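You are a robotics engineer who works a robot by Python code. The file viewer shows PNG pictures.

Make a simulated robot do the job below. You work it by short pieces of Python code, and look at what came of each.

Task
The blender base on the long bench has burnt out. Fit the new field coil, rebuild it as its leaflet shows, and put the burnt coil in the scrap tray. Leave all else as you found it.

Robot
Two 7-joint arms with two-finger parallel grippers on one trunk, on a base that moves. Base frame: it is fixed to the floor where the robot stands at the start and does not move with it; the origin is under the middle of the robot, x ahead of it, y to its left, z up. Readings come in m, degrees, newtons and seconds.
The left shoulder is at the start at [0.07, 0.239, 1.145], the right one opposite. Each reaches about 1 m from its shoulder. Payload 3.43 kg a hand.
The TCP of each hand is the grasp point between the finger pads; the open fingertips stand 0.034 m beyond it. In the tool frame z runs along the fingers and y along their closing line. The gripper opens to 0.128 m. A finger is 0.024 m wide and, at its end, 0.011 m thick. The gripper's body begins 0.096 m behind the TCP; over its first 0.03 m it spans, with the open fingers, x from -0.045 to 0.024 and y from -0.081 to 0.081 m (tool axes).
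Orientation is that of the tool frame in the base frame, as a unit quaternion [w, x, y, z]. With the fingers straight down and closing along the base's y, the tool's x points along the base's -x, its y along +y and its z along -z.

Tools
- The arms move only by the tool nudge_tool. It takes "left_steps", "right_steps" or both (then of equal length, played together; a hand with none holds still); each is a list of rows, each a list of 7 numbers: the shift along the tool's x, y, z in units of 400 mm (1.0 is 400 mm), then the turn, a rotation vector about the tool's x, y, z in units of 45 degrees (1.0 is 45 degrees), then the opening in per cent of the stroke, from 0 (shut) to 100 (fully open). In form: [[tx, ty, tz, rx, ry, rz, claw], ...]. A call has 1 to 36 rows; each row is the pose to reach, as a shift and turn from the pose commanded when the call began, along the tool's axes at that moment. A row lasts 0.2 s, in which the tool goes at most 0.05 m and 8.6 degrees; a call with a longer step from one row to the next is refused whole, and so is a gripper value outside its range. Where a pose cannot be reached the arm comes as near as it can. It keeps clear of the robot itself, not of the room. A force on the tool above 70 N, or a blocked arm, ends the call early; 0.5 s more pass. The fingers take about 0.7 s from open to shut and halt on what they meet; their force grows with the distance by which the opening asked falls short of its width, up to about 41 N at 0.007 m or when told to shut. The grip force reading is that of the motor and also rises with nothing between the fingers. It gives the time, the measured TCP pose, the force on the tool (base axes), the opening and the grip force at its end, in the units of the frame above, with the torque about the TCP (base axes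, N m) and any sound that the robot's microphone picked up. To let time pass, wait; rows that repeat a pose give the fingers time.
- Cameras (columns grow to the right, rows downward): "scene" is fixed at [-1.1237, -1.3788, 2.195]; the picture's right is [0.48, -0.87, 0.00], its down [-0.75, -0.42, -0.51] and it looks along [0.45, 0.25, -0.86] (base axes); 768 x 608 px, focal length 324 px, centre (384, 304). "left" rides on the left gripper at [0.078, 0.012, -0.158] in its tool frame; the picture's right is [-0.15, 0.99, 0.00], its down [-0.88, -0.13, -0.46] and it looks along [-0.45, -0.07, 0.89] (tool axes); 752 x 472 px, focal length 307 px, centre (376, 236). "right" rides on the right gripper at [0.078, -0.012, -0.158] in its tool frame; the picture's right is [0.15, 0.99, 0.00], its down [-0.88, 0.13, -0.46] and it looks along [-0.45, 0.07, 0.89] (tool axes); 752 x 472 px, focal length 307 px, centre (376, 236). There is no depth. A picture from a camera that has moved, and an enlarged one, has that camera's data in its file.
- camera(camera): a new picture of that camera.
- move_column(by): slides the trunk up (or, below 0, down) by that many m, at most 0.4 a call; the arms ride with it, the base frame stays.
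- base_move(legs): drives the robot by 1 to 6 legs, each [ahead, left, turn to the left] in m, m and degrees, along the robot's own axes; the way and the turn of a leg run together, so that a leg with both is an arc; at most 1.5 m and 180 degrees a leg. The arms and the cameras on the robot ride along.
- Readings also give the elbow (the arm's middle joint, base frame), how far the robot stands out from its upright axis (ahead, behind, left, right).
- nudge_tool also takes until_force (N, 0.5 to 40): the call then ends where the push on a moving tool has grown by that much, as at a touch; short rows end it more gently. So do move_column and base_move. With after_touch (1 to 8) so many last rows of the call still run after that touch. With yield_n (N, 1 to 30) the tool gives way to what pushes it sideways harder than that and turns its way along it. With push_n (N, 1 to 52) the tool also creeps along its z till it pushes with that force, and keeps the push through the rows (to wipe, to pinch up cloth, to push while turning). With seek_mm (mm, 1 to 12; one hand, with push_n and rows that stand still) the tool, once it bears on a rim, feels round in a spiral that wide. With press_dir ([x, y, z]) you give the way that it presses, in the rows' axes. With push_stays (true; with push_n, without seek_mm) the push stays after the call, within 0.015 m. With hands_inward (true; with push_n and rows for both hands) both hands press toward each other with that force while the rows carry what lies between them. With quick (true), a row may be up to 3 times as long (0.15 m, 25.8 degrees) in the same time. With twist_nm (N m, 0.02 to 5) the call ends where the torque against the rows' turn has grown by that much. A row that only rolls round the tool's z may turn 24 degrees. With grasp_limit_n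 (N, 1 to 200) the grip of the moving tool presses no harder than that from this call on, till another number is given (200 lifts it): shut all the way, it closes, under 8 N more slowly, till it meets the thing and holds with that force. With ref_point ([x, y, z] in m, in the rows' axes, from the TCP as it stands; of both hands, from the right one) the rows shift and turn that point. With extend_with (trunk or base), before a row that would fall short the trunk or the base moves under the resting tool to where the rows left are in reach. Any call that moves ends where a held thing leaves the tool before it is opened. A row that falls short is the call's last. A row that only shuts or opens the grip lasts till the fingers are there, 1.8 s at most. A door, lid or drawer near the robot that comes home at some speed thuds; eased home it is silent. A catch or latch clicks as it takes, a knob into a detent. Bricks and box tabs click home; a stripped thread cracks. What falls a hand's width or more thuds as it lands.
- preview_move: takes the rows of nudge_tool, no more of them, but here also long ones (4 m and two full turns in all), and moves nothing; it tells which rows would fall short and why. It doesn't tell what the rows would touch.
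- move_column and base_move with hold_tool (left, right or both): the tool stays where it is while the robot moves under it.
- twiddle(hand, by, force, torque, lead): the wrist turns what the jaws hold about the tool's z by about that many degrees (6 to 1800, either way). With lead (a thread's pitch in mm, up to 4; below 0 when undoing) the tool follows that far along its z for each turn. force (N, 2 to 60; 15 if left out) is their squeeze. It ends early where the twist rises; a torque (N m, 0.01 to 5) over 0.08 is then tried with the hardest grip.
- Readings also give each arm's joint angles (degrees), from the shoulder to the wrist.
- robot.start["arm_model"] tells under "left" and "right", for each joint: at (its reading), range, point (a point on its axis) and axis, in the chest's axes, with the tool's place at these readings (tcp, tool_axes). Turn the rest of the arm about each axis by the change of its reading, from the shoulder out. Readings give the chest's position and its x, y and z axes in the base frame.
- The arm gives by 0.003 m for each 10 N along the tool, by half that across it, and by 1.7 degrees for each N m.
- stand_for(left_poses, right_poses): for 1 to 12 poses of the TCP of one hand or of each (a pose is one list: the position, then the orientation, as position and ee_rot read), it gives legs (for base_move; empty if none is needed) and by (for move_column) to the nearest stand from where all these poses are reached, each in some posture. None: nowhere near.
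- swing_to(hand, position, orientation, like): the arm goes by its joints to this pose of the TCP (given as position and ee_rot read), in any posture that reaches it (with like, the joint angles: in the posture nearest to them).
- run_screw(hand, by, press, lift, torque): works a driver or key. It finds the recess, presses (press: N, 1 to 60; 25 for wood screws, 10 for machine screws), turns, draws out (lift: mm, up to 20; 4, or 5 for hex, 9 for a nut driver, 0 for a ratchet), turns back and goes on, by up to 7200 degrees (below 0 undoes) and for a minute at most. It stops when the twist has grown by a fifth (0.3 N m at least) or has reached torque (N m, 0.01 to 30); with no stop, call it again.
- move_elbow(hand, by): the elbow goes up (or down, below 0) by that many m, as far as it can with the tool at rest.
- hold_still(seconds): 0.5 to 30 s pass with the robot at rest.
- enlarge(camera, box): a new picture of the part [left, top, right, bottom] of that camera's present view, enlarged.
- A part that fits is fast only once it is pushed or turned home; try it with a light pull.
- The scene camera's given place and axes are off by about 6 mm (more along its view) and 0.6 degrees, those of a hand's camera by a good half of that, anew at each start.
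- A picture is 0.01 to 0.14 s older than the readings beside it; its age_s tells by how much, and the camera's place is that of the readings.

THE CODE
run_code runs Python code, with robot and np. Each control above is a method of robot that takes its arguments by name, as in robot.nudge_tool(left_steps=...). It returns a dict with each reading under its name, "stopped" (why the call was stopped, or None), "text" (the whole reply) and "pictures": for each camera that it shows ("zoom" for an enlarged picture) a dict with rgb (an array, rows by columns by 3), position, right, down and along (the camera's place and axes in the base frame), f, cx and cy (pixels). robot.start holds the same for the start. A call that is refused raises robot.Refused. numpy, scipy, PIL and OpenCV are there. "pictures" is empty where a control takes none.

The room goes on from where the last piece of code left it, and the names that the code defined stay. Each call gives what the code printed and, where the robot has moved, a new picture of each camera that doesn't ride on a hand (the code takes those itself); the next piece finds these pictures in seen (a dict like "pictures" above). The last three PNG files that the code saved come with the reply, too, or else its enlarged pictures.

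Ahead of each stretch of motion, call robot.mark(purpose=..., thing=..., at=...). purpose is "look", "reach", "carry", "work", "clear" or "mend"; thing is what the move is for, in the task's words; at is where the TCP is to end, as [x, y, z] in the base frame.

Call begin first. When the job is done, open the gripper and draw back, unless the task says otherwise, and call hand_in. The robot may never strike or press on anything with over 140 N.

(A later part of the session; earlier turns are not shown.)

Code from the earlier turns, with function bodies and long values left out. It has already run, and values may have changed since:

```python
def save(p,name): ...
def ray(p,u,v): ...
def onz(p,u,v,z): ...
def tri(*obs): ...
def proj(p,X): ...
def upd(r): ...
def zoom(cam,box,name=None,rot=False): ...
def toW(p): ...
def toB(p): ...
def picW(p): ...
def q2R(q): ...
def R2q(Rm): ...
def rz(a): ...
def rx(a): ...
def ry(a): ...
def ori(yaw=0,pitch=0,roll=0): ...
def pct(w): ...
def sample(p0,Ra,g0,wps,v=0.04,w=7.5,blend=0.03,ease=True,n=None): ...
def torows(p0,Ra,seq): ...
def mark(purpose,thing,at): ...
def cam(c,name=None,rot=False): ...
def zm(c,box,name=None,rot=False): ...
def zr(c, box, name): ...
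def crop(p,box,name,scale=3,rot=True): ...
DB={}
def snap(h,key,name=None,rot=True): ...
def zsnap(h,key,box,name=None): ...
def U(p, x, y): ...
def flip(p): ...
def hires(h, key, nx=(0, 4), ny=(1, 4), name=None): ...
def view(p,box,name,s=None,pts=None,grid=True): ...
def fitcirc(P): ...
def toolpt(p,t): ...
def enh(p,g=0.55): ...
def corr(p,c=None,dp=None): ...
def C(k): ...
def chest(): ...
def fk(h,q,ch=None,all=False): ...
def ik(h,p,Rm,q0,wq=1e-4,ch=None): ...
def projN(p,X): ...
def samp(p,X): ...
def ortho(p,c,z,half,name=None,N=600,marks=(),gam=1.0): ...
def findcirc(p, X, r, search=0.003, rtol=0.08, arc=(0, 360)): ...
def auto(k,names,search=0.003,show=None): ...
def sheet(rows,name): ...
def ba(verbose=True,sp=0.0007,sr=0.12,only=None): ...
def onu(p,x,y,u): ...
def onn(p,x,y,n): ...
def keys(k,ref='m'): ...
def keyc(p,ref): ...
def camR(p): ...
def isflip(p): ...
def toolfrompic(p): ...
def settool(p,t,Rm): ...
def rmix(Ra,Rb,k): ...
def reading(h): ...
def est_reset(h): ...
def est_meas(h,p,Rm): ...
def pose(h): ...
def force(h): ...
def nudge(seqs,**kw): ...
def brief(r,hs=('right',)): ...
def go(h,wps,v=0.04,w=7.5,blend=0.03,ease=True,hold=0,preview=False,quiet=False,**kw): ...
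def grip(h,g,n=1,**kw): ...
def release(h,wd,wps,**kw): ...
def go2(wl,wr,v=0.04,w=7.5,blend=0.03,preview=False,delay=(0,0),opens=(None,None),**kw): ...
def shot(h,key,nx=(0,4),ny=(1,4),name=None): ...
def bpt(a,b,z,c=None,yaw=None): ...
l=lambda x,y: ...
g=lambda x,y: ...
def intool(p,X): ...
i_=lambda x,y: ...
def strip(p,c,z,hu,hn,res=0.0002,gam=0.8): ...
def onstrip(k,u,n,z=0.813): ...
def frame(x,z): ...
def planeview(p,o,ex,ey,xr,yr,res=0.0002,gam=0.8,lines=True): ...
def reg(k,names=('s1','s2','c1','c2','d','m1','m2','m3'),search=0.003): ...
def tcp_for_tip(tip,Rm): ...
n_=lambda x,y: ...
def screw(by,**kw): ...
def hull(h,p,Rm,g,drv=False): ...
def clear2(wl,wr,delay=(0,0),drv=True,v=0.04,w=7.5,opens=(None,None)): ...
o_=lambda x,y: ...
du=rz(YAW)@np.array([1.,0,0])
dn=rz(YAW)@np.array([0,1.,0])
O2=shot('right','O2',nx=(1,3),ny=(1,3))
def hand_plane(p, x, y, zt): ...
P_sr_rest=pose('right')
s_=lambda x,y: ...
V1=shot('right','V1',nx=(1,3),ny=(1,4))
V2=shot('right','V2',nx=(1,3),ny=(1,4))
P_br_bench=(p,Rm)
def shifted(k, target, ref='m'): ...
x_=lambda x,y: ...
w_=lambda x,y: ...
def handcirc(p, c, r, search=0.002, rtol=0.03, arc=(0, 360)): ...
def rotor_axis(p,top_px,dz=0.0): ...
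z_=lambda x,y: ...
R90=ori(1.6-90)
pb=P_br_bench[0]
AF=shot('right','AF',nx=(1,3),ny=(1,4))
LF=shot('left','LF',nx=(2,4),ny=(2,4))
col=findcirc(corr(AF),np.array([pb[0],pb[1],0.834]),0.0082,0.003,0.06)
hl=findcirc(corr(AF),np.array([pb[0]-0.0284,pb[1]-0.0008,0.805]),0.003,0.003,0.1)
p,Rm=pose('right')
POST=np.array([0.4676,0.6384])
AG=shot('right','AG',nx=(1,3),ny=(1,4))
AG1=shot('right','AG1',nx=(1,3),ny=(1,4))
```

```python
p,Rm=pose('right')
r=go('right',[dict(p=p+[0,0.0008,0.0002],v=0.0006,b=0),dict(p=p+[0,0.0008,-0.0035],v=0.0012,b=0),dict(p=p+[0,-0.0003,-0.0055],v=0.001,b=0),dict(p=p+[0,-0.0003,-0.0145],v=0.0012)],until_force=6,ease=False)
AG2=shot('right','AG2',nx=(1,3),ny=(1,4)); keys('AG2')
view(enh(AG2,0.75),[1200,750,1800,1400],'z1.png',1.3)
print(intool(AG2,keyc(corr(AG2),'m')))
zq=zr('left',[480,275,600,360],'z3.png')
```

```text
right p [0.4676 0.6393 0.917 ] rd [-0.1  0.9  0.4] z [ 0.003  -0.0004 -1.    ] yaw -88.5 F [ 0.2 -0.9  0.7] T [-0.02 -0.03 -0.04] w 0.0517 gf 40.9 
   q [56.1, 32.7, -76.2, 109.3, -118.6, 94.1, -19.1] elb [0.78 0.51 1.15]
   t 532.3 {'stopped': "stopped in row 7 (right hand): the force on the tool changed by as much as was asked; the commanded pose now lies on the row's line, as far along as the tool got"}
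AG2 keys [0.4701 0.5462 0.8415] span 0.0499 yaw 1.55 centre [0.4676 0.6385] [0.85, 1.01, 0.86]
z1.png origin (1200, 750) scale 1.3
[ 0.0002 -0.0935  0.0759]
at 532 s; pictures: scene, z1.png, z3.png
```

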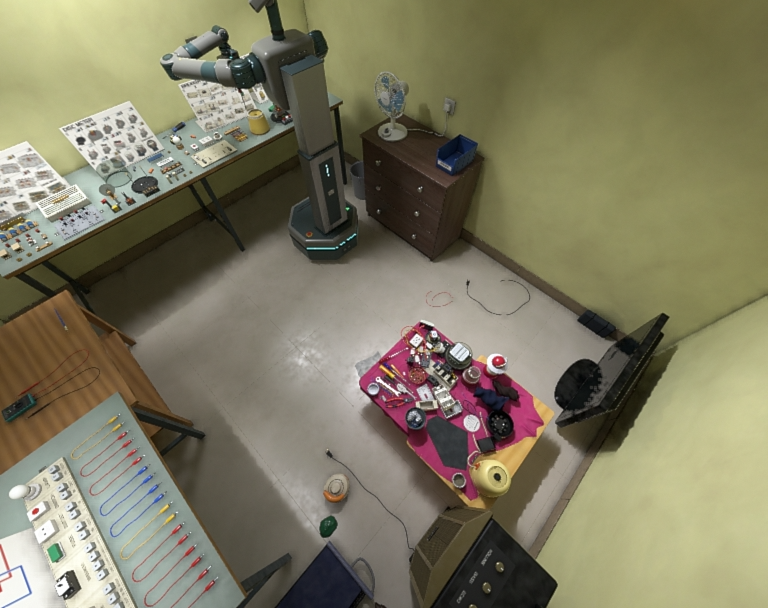

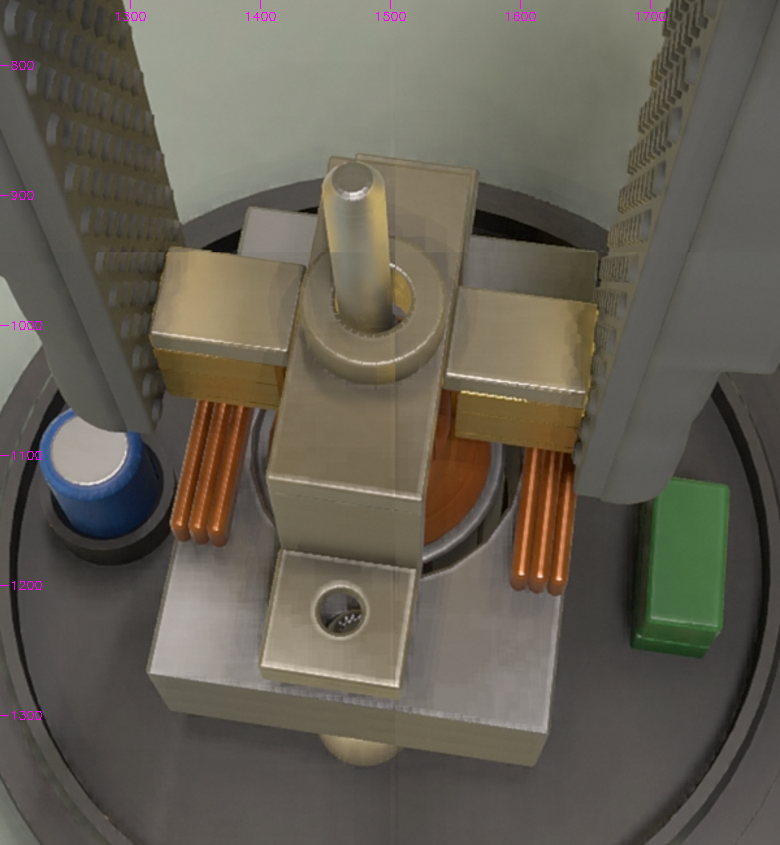

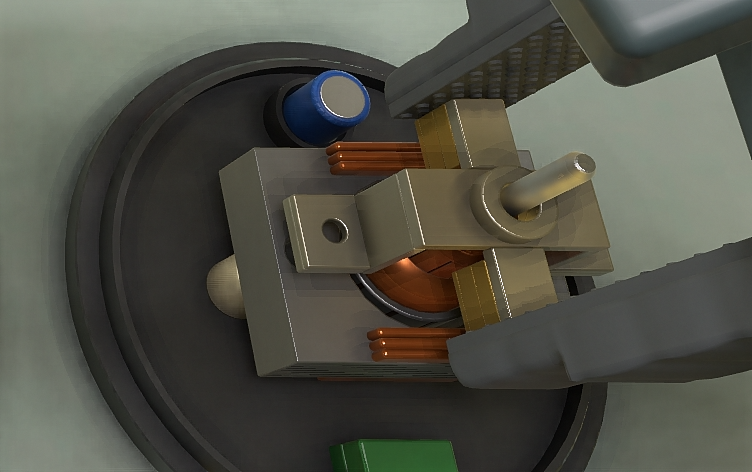

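```python
p,Rm=pose('right')
mark('mend','bracket',[*POST,0.9068])
r=go('right',[dict(p=p+[0,0,0.003],v=0.0015,b=0),dict(p=p+[0,-0.0034,0.003],v=0.0012,b=0),dict(p=p+[0,-0.0022,0.002],v=0.001)],ease=False)
AG3=shot('right','AG3',nx=(1,3),ny=(1,4))
view(enh(AG3,0.75),[1380,830,1600,1060],'z1.png',4)
print(intool(AG3,keyc(corr(AG3),'m')))
```

```text
right p [0.4677 0.6375 0.9192] rd [ 0.9 -0.3 -0.3] z [ 0.0042 -0.0006 -1.    ] yaw -88.5 F [ 1.1  0.2 -0.9] T [0.01 0.04 0.02] w 0.0517 gf 40.5 
   q [56.1, 32.9, -76.2, 109.9, -118.6, 94.2, -18.8] elb [0.78 0.51 1.15]
   t 534.1 {'stopped': None}
z1.png origin (1380, 830) scale 4
[ 0.0006 -0.0911  0.0775]
at 534 s; pictures: scene, z1.png
```

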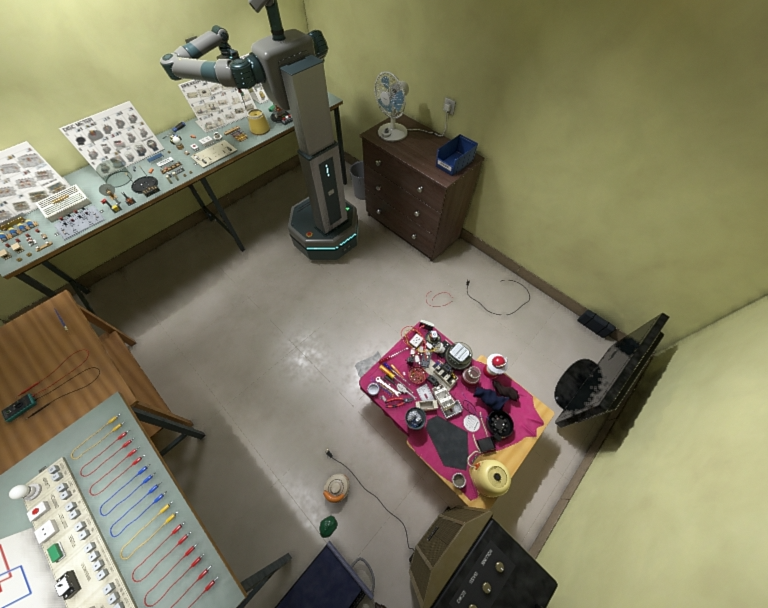

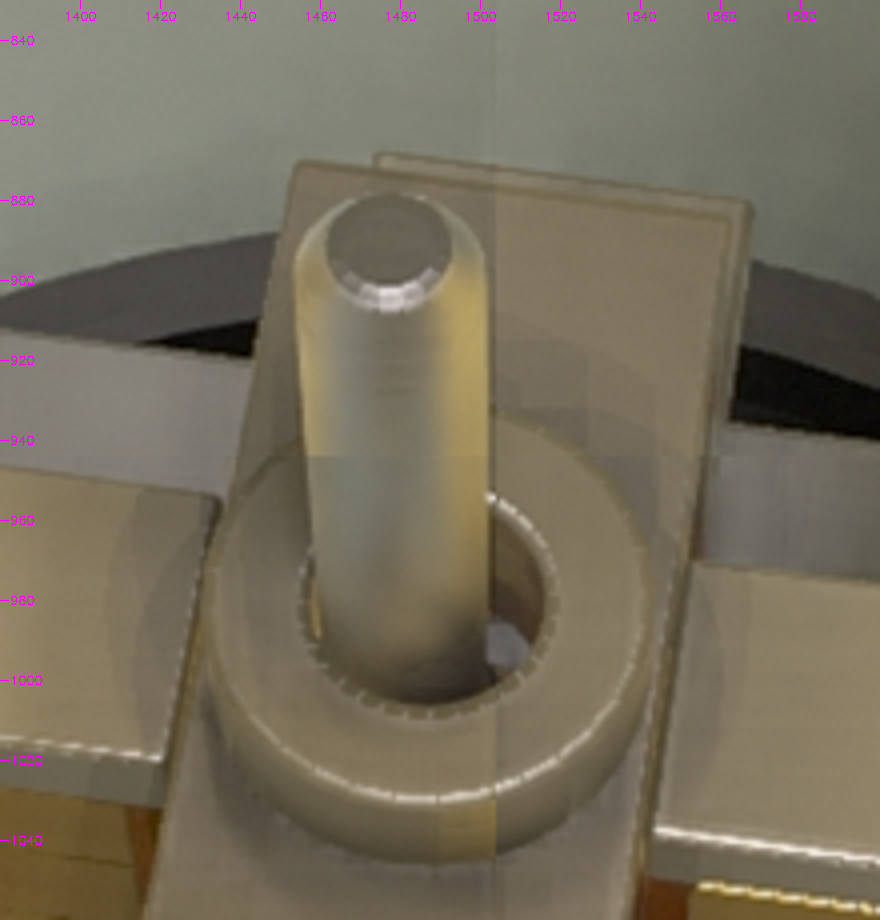

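```python
def shaft_off(p,top_px):
    zt=p['tool'][0][2]-0.9345
    a=hand_plane(p,*top_px,zt); return a
print(shaft_off(AG3,(1380+389/4,830+245/4)))
print('V1',shaft_off(V1,(1200+370/1.3,750+123/1.3)),'V2',shaft_off(V2,(1200+375/1.3,750+197/1.3)))
p,Rm=pose('right')
r=go('right',[dict(p=p+[0,0.0009,0],v=0.001)],ease=False)
AG4=shot('right','AG4',nx=(1,3),ny=(1,4))
view(enh(AG4,0.75),[1380,830,1600,1060],'z1.png',4)
print(intool(AG4,keyc(corr(AG4),'m')))
```

```text
[-0.0003  0.0011 -0.0156]
V1 [-0.0002 -0.0001 -0.0277] V2 [ 0.0001 -0.0005 -0.0139]
right p [0.4679 0.6385 0.9188] rd [ 0.2 -1.1 -0.6] z [ 0.0048 -0.0007 -1.    ] yaw -88.5 F [ 0.2  0.6 -0.6] T [-0.   -0.02 -0.03] w 0.0517 gf 41.0 
   q [56.1, 32.9, -76.2, 109.7, -118.6, 94.2, -18.9] elb [0.78 0.51 1.15]
   t 534.6 {'stopped': None}
z1.png origin (1380, 830) scale 4
[ 0.0008 -0.092   0.0773]
at 535 s; pictures: scene, z1.png
```

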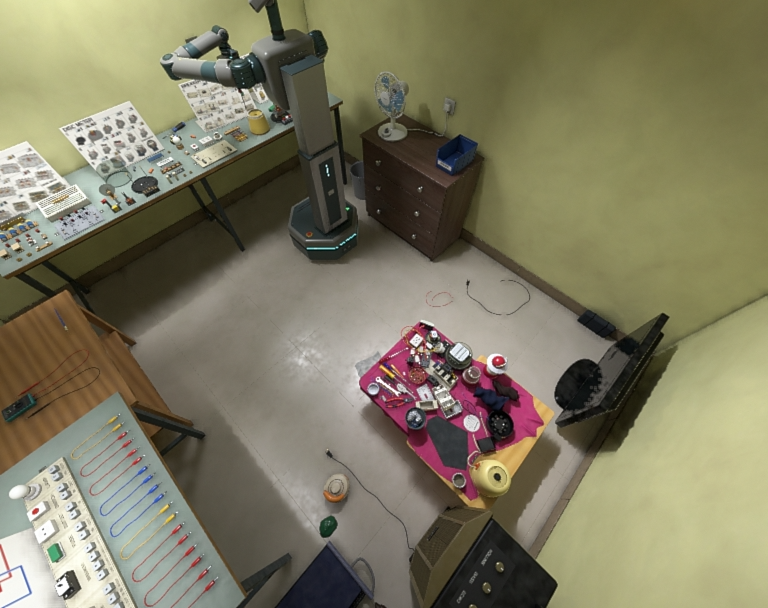

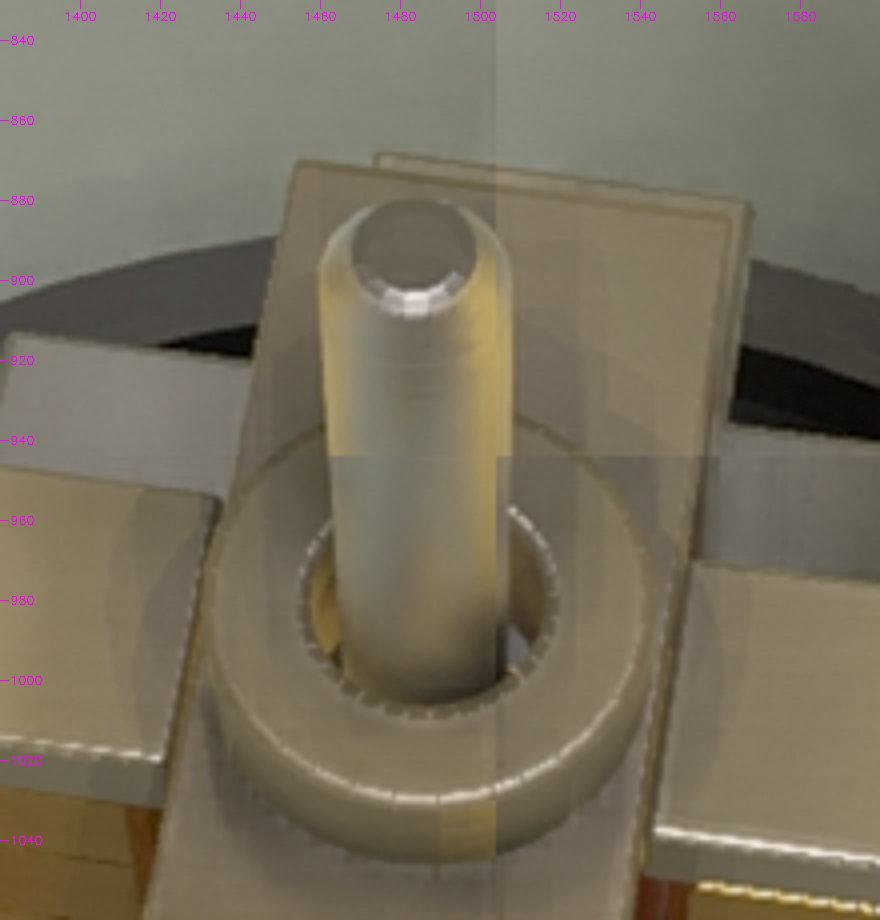

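```python
p,Rm=pose('right')
mark('carry','bracket',[*POST,0.9068])
r=go('right',[dict(p=p+[0,0.0001,-0.0045],v=0.0012,b=0),dict(p=p+[0,-0.0008,-0.007],v=0.001,b=0),dict(p=p+[0,-0.0008,-0.016],v=0.0012)],until_force=6,ease=False)
AG5=shot('right','AG5',nx=(1,3),ny=(1,4))
view(enh(AG5,0.75),[1200,750,1800,1400],'z1.png',1.3)
print(intool(AG5,keyc(corr(AG5),'m')))
zq=zr('left',[480,275,600,360],'z3.png')
```

```text
right p [0.4678 0.6376 0.9066] rd [-0.7 -0.7 -0. ] z [ 0.0043 -0.0005 -1.    ] yaw -88.5 F [1.1 1.2 0.2] T [0.06 0.05 0.01] w 0.0517 gf 40.8 
   q [55.2, 32.9, -76.7, 109.0, -119.8, 92.8, -19.5] elb [0.78 0.5  1.15]
   t 538.2 {'stopped': "stopped in row 14 (right hand): the force on the tool changed by as much as was asked; the commanded pose now lies on the row's line, as far along as the tool got"}
z1.png origin (1200, 750) scale 1.3
[ 0.0003 -0.0918  0.0653]
at 538 s; pictures: scene, z1.png, z3.png
```

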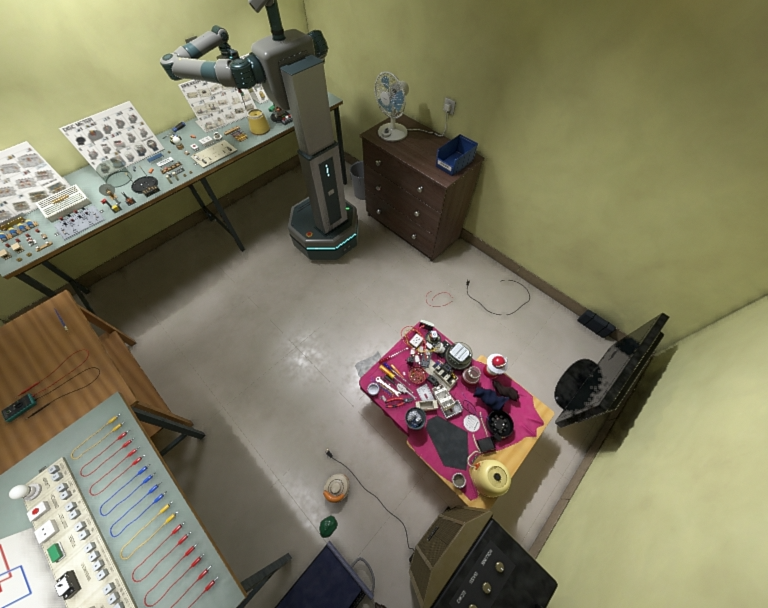

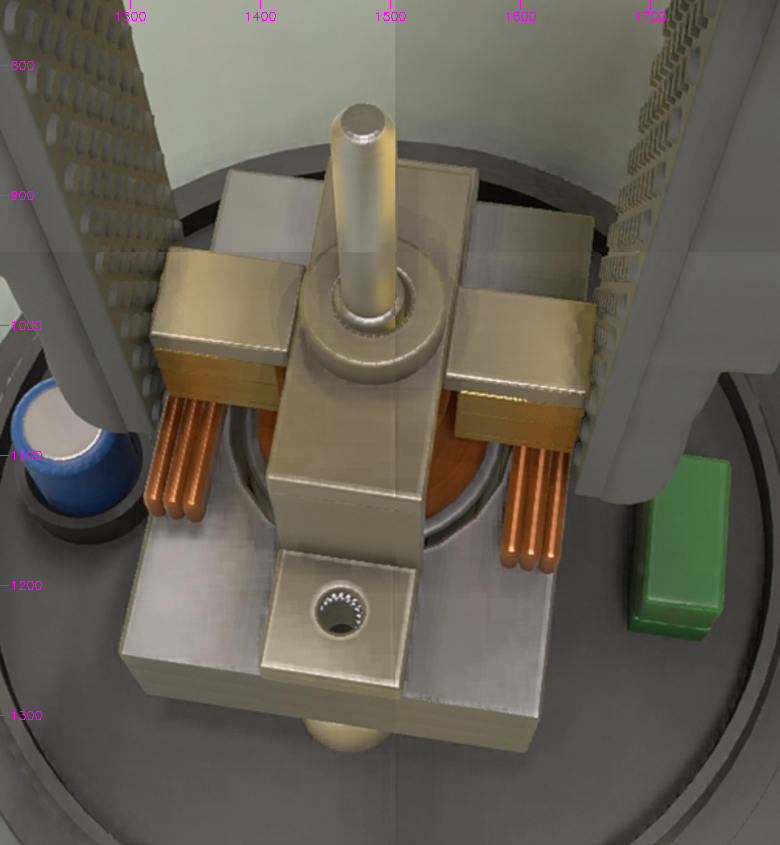

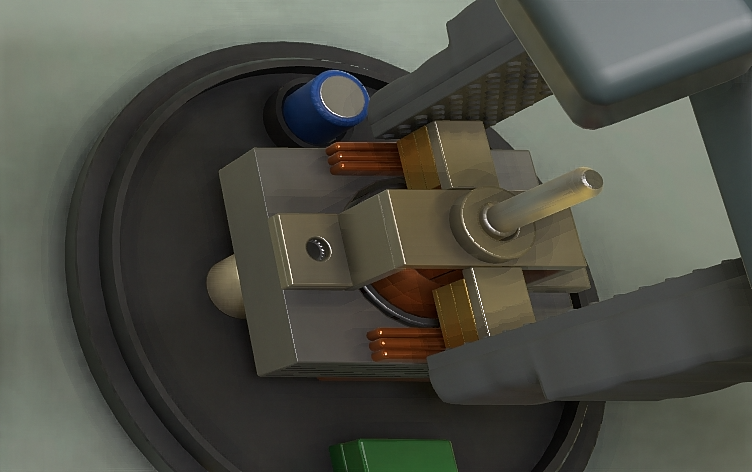

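```python
p,Rm=pose('right'); ps=P_sr_rest[0]
mark('clear','bracket',p+[0,0,0.08]); mark('reach','bracket screw',ps)
r=release('right',0.064,[dict(p=p+[0,0,0.085],v=0.022,b=0.015),dict(p=[0.57,0.705,0.965],b=0.04,g=pct(0.018)),dict(p=ps+[0,0,0.06],R=R90,b=0.025),dict(p=ps+[0,0,0.018],v=0.018)])
AH=shot('right','AH',nx=(1,3),ny=(1,4))
view(enh(AH,0.7),[1350,950,1650,1400],'z1.png',2)
zq=zr('left',[480,275,600,360],'z3.png')
```

```text
right p [0.6384 0.7495 0.8663] rd [ 0.2  0.2 -0.8] z [-0.0005 -0.0001 -1.    ] yaw -88.4 F [ 0.4 -0.9  0.6] T [-0.02 -0.04  0.03] w 0.0177 gf 0.1 
   q [56.2, 41.4, -73.2, 84.3, -114.3, 80.9, -50.4] elb [0.83 0.48 1.17]
   t 541.9 {'stopped': None}
z1.png origin (1350, 950) scale 2
at 542 s; pictures: scene, z1.png, z3.png
```

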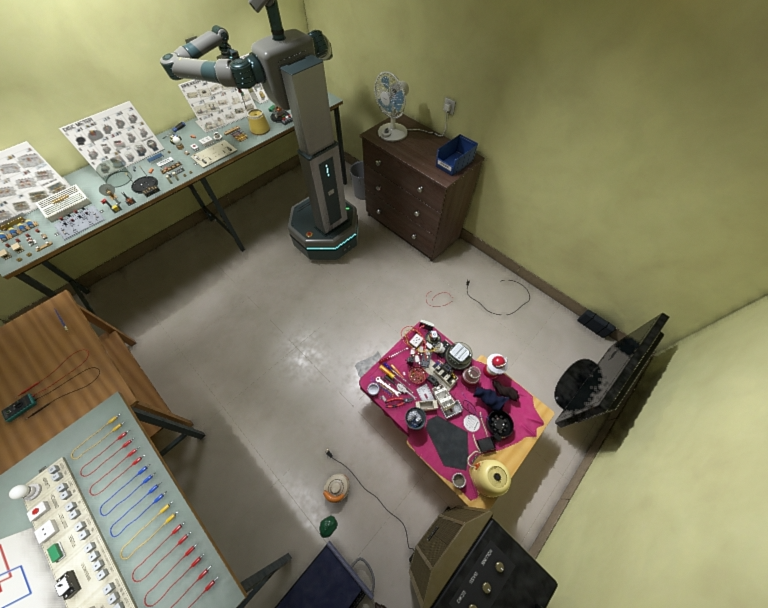

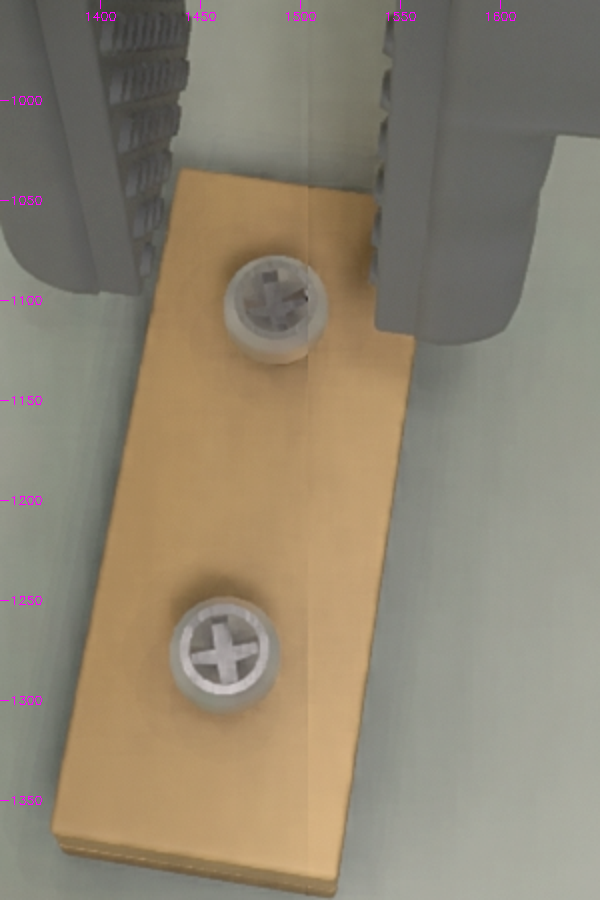

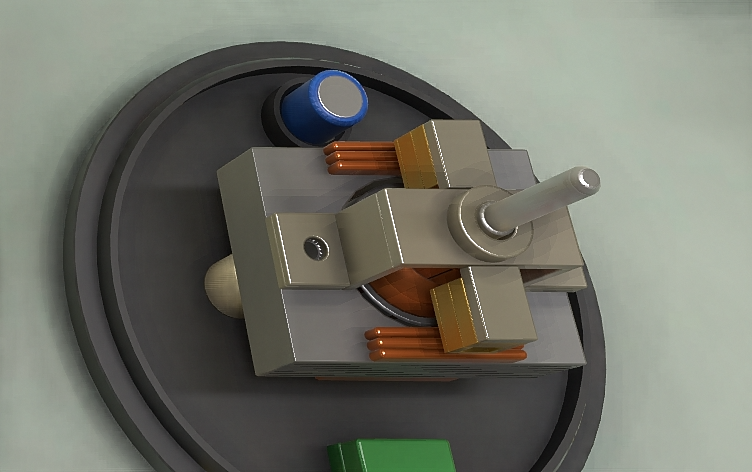

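```python
hd=onz(corr(AH),1350+276/2,950+299/2,0.8204); hd1=onz(corr(AH),1350+225/2,950+649/2,0.8204); print(hd,hd1)
tg=np.array([hd[0],hd[1],0.8495])+0.0066*du
r=go('right',dict(p=tg,R=R90),v=0.008)
r=grip('right',0)
p,Rm=pose('right')
wr_=POST+0.0284*du[:2]; wl_=POST-0.0284*du[:2]
tg=np.array([*wr_,0.9015])+0.0066*du
mark('carry','bracket screw',tg)
r=go('right',[dict(p=p+[0,0,0.012],v=0.005,b=0),dict(p=p+[0,0,0.07],v=0.025,b=0.03),dict(p=tg+[0.012,0,0.05],b=0.015),dict(p=tg+[0.001,0,0.028],v=0.012,b=0.004),dict(p=tg+[0,0,0.0145],v=0.007)])
AI=shot('right','AI',nx=(1,3),ny=(1,4))
view(enh(AI,0.7),[1250,900,1750,1600],'z1.png',1.3); keys('AI')
view(enh(AI,0.65),[1400,1000,1570,1170],'z2.png',5)
```

```text
[0.6325 0.7491 0.8204] [0.6023 0.7478 0.8204]
right p [0.6389 0.7491 0.8492] rd [-0.4 -0.6 -0.7] z [-0.0004  0.0003 -1.    ] yaw -88.4 F [-0.5 -0.1  0.6] T [ 0.02 -0.    0.01] w 0.0177 gf 0.0 
   q [55.0, 40.8, -73.6, 82.6, -115.1, 79.2, -51.1] elb [0.83 0.48 1.16]
   t 543.1 {'stopped': None}
right p [0.6388 0.749  0.849 ] rd [-0.4 -0.2 -0.8] z [-0.0007  0.0002 -1.    ] yaw -88.4 F [-0.1  0.7 -0.5] T [0.   0.   0.03] w 0.0075 gf 41.2 
   q [55.0, 40.7, -73.6, 82.4, -115.0, 79.2, -51.2] elb [0.83 0.47 1.16]
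   t 543.6 {'stopped': None, 'left_mean force': [0.12, 0.13, -0.86], 'right_mean force': [0.1, -0.19, 0.41]}
right p [0.5024 0.6395 0.9165] rd [-0.2  0.1  0.4] z [-0.001   0.0001 -1.    ] yaw -88.4 F [ 0.2 -0.6  0. ] T [ 0.02  0.01 -0.01] w 0.0077 gf 41.3 
   q [55.4, 37.3, -75.3, 110.7, -118.0, 92.4, -22.3] elb [0.81 0.49 1.16]
   t 547.0 {'stopped': None}
z1.png origin (1250, 900) scale 1.3
AI keys [0.4698 0.5464 0.8415] span 0.0499 yaw 1.35 centre [0.4676 0.6387] [0.89, 1.03, 0.84]
z2.png origin (1400, 1000) scale 5
at 547 s; pictures: scene, z1.png, z2.png
```

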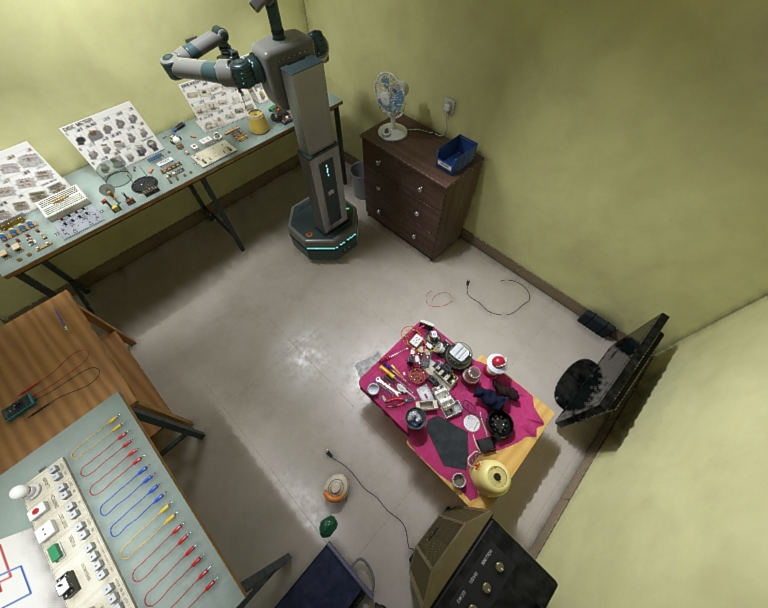

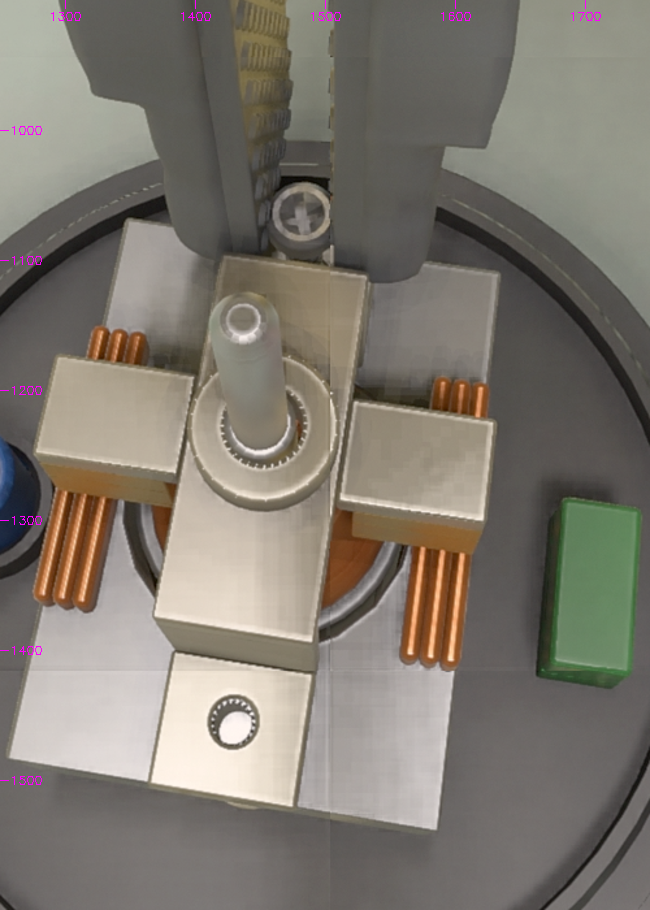

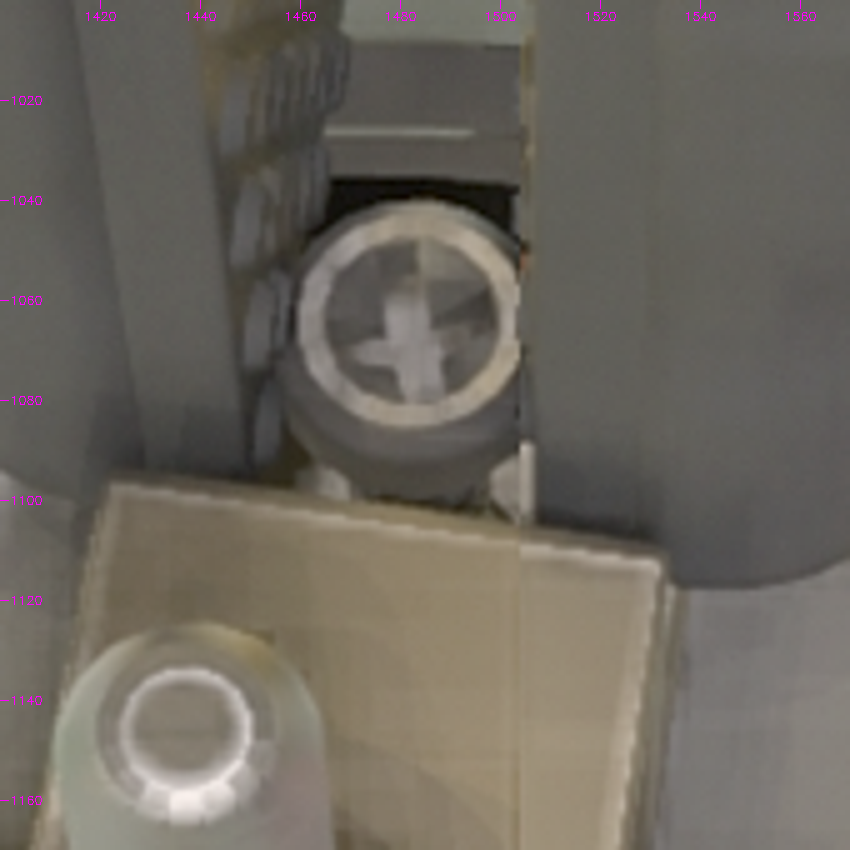

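```python
ai=lambda x,y:(corr(AI),1250+x/1.3,900+y/1.3)
hl=findcirc(corr(AI),np.array([*wl_,0.8655]),0.00305,0.002,0.06); print('left hole',hl)
po=onz(*ai(235,727),0.856); print('post bore',po)
br=np.array([onz(*ai(*q),0.891) for q in[(221,254),(369,273),(155,617),(317,638)]]); print(br)
e=(br[0]-br[2])+(br[1]-br[3]); yb=np.degrees(np.arctan2(e[1],e[0])); print('bracket yaw',yb,'centre',br.mean(0))
hr=hl[0]+0.0568*np.array([np.cos(np.radians(yb)),np.sin(np.radians(yb)),0]); pr_=po+0.0568*np.array([np.cos(np.radians(1.5)),np.sin(np.radians(1.5)),0])
print('right hole',hr,'right post',pr_)
hdT=hand_plane(AI,1400+411/5,1000+318/5,0.0291); print('head',hdT,'tip now',toolpt(AI,[0.0062,-0.0001,0.045]))
print('O2 tip',toolpt(O2,[0.0062,-0.0001,0.045]),'O2 hole from left head',findcirc(corr(O2),np.array([*wl_,0.8724]),0.0037,0.002,0.1))
```

```text
left hole (array([0.4392, 0.6372, 0.8655]), np.float64(0.003081), 1.3590243444179377)
post bore [0.4392 0.6375 0.856 ]
[[0.4882 0.6473 0.891 ]
 [0.4889 0.6294 0.891 ]
 [0.4463 0.6459 0.891 ]
 [0.4472 0.6282 0.891 ]]
bracket yaw 1.821303182402552 centre [0.4677 0.6377 0.891 ]
right hole [0.496  0.639  0.8655] right post [0.496 0.639 0.856]
head [0.0062 0.0002 0.0291] tip now [0.4964 0.6388 0.8718]
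O2 tip [0.4962 0.638  0.8726] O2 hole from left head (array([0.4391, 0.6375, 0.8724]), np.float64(0.0037), 0.6416654092947378)
at 547 s; pictures: none, as the robot has not moved
```

```python
import inspect
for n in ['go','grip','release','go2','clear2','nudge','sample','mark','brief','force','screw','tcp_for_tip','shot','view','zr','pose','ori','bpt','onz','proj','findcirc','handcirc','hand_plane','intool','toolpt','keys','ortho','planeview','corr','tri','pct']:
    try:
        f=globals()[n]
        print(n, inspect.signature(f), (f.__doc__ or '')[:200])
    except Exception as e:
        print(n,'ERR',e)
print(pose('right')); print(pose('left'))
print(POST,du,dn)
print(sorted(DB.keys()))
```

```text
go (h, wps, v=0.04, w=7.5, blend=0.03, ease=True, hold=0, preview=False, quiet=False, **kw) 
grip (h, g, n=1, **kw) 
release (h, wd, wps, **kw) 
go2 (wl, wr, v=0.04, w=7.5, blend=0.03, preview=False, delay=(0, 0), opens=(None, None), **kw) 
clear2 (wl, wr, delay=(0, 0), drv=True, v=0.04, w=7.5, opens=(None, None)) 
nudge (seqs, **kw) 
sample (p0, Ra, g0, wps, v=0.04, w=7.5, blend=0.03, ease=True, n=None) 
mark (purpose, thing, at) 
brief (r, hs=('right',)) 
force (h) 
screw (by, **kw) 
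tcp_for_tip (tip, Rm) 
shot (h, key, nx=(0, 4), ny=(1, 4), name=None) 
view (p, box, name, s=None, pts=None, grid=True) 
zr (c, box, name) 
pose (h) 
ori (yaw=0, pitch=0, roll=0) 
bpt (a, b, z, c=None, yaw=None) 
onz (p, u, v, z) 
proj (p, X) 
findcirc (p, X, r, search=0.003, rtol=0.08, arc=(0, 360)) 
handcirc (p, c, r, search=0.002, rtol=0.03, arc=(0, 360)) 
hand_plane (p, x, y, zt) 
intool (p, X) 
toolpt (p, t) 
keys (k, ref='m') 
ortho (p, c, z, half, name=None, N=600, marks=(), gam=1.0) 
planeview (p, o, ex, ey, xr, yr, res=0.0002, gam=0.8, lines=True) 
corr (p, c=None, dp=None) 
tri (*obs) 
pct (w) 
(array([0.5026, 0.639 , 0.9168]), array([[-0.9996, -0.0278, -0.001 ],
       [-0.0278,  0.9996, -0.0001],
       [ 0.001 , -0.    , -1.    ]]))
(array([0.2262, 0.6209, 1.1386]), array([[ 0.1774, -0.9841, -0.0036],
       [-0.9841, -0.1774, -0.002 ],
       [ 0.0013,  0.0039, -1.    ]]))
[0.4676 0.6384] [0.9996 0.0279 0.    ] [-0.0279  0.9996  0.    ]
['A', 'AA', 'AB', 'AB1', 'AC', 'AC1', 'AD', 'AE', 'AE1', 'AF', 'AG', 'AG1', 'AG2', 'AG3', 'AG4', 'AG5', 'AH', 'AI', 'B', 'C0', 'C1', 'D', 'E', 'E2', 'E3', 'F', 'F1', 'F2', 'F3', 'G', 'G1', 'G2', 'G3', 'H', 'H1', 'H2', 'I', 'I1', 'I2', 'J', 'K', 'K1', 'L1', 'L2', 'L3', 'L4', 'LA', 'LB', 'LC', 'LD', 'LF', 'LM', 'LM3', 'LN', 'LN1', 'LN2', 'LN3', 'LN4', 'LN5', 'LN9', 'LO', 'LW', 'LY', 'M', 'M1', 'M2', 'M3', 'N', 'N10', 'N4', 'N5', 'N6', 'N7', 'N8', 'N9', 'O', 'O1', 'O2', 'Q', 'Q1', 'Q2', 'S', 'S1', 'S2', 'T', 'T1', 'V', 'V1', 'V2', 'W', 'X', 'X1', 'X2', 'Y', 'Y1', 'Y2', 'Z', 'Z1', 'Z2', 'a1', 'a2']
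at 547 s; pictures: none, as the robot has not moved
```

```python
import dis
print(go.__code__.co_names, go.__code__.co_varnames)
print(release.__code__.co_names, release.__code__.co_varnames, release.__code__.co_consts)
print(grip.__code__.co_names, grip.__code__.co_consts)
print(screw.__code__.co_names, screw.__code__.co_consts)
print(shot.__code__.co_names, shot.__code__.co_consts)
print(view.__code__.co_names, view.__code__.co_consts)
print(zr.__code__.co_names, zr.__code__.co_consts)
zr('left',[480,275,600,360],'l.png')
p=DB['N10']
print(type(p), p.keys() if hasattr(p,'keys') else None)
view(p,[1200,800,1800,1400],'r.png')
```

```text
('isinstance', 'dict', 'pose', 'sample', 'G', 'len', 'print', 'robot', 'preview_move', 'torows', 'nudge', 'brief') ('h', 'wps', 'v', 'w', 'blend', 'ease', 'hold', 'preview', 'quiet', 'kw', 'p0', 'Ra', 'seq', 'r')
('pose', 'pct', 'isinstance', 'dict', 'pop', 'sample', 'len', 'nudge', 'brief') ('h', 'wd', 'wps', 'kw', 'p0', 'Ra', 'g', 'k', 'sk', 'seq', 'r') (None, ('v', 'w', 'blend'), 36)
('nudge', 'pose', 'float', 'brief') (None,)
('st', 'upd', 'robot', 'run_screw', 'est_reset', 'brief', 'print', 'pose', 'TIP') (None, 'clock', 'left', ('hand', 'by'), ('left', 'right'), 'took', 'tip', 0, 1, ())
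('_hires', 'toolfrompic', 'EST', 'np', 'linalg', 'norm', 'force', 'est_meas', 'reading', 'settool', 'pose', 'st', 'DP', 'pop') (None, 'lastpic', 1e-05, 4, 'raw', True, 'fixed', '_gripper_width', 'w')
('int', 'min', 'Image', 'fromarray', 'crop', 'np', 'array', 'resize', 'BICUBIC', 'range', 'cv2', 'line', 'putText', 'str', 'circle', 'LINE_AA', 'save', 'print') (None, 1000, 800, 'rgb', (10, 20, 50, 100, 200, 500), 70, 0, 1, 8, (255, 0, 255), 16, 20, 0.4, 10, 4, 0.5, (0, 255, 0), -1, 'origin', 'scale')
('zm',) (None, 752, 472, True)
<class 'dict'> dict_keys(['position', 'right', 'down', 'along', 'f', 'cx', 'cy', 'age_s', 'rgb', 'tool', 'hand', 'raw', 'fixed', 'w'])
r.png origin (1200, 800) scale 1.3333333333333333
at 547 s; pictures: l.png, r.png
```

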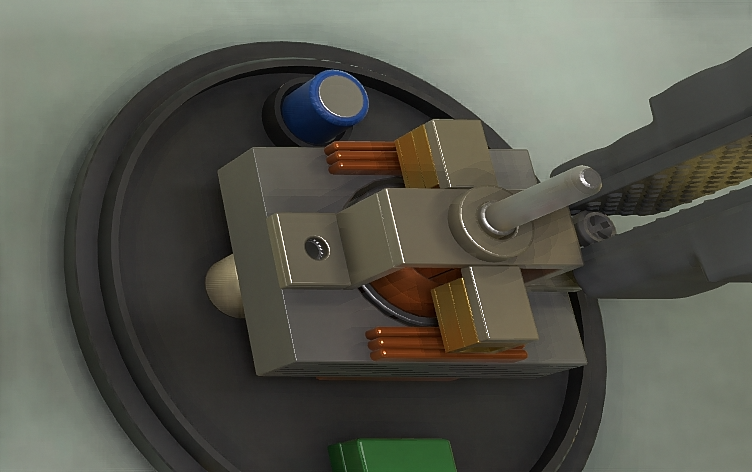

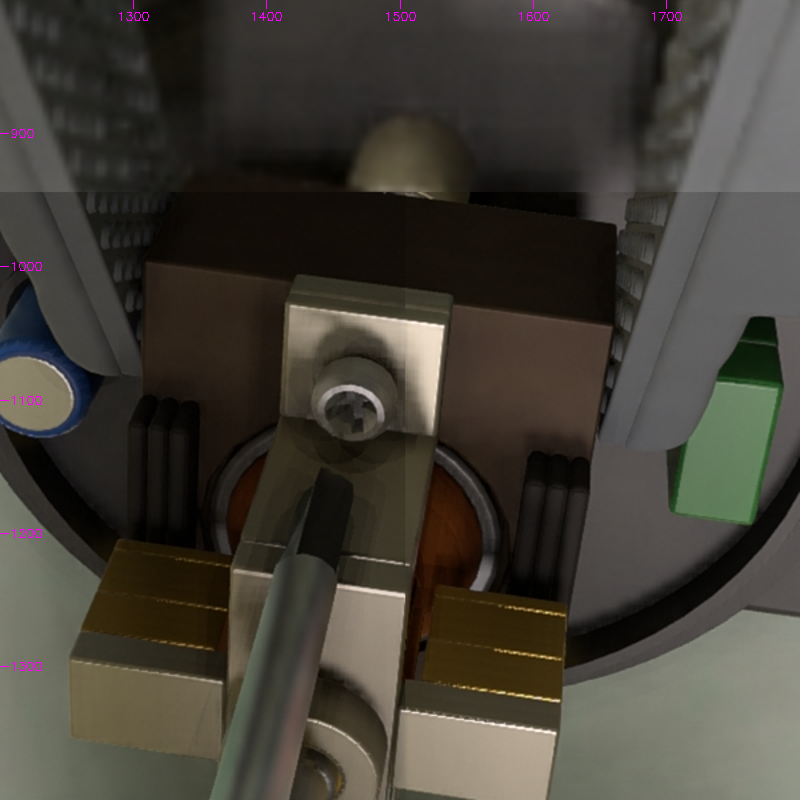

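```python
p=shot('right','AJ')
print(type(p))
p=DB['AJ']
c=corr(p)
print(pose('right'))
pts=[np.array([0.4960,0.6390,0.8655]),np.array([0.4964,0.6388,0.8718])]
for X in pts: print(proj(c,X))
view(enh(p,0.7),[1300,900,1700,1300],'r.png')
```

```text
<class 'dict'>
(array([0.5026, 0.639 , 0.9168]), array([[-0.9996, -0.0278, -0.001 ],
       [-0.0278,  0.9996, -0.0001],
       [ 0.001 , -0.    , -1.    ]]))
[1484.0474 1111.792 ]
[1485.0281 1097.6498]
r.png origin (1300, 900) scale 2.0
at 547 s; pictures: r.png
```

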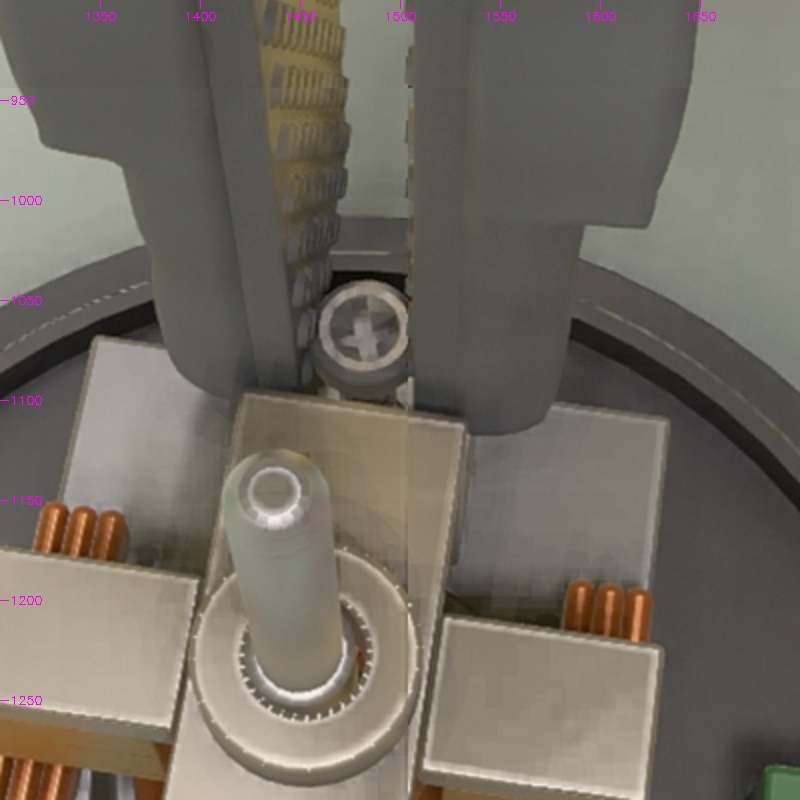

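```python
p0,R0=pose('right')
tgt=p0+np.array([-0.0003,0.0002,0]); 
mark('carry','right bracket screw',[tgt[0],tgt[1],0.901])
r=go('right',[dict(p=np.array([tgt[0],tgt[1],0.9125]),v=0.003),dict(p=np.array([tgt[0],tgt[1],0.9006]),v=0.002)],until_force=2.5)
print(pose('right'))
p=shot('right','AJ1')
view(enh(DB['AJ1'],0.7),[1300,900,1700,1300],'r.png')
zr('left',[540,290,600,340],'l.png')
```

```text
right p [0.5023 0.6389 0.9066] rd [-0.1 -0.7 -0. ] z [-0.0011 -0.0001 -1.    ] yaw -88.4 F [0.2 0.2 0.3] T [0.02 0.01 0.03] w 0.0077 gf 41.2 
   q [54.6, 37.1, -75.7, 109.8, -119.0, 91.3, -22.7] elb [0.81 0.49 1.15]
   t 549.1 {'stopped': "stopped in row 8 (right hand): the force on the tool changed by as much as was asked; the commanded pose now lies on the row's line, as far along as the tool got"}
(array([0.5023, 0.6389, 0.9066]), array([[-0.9996, -0.0276, -0.0011],
       [-0.0276,  0.9996, -0.0001],
       [ 0.0011, -0.0001, -1.    ]]))
r.png origin (1300, 900) scale 2.0
at 549 s; pictures: scene, r.png, l.png
```

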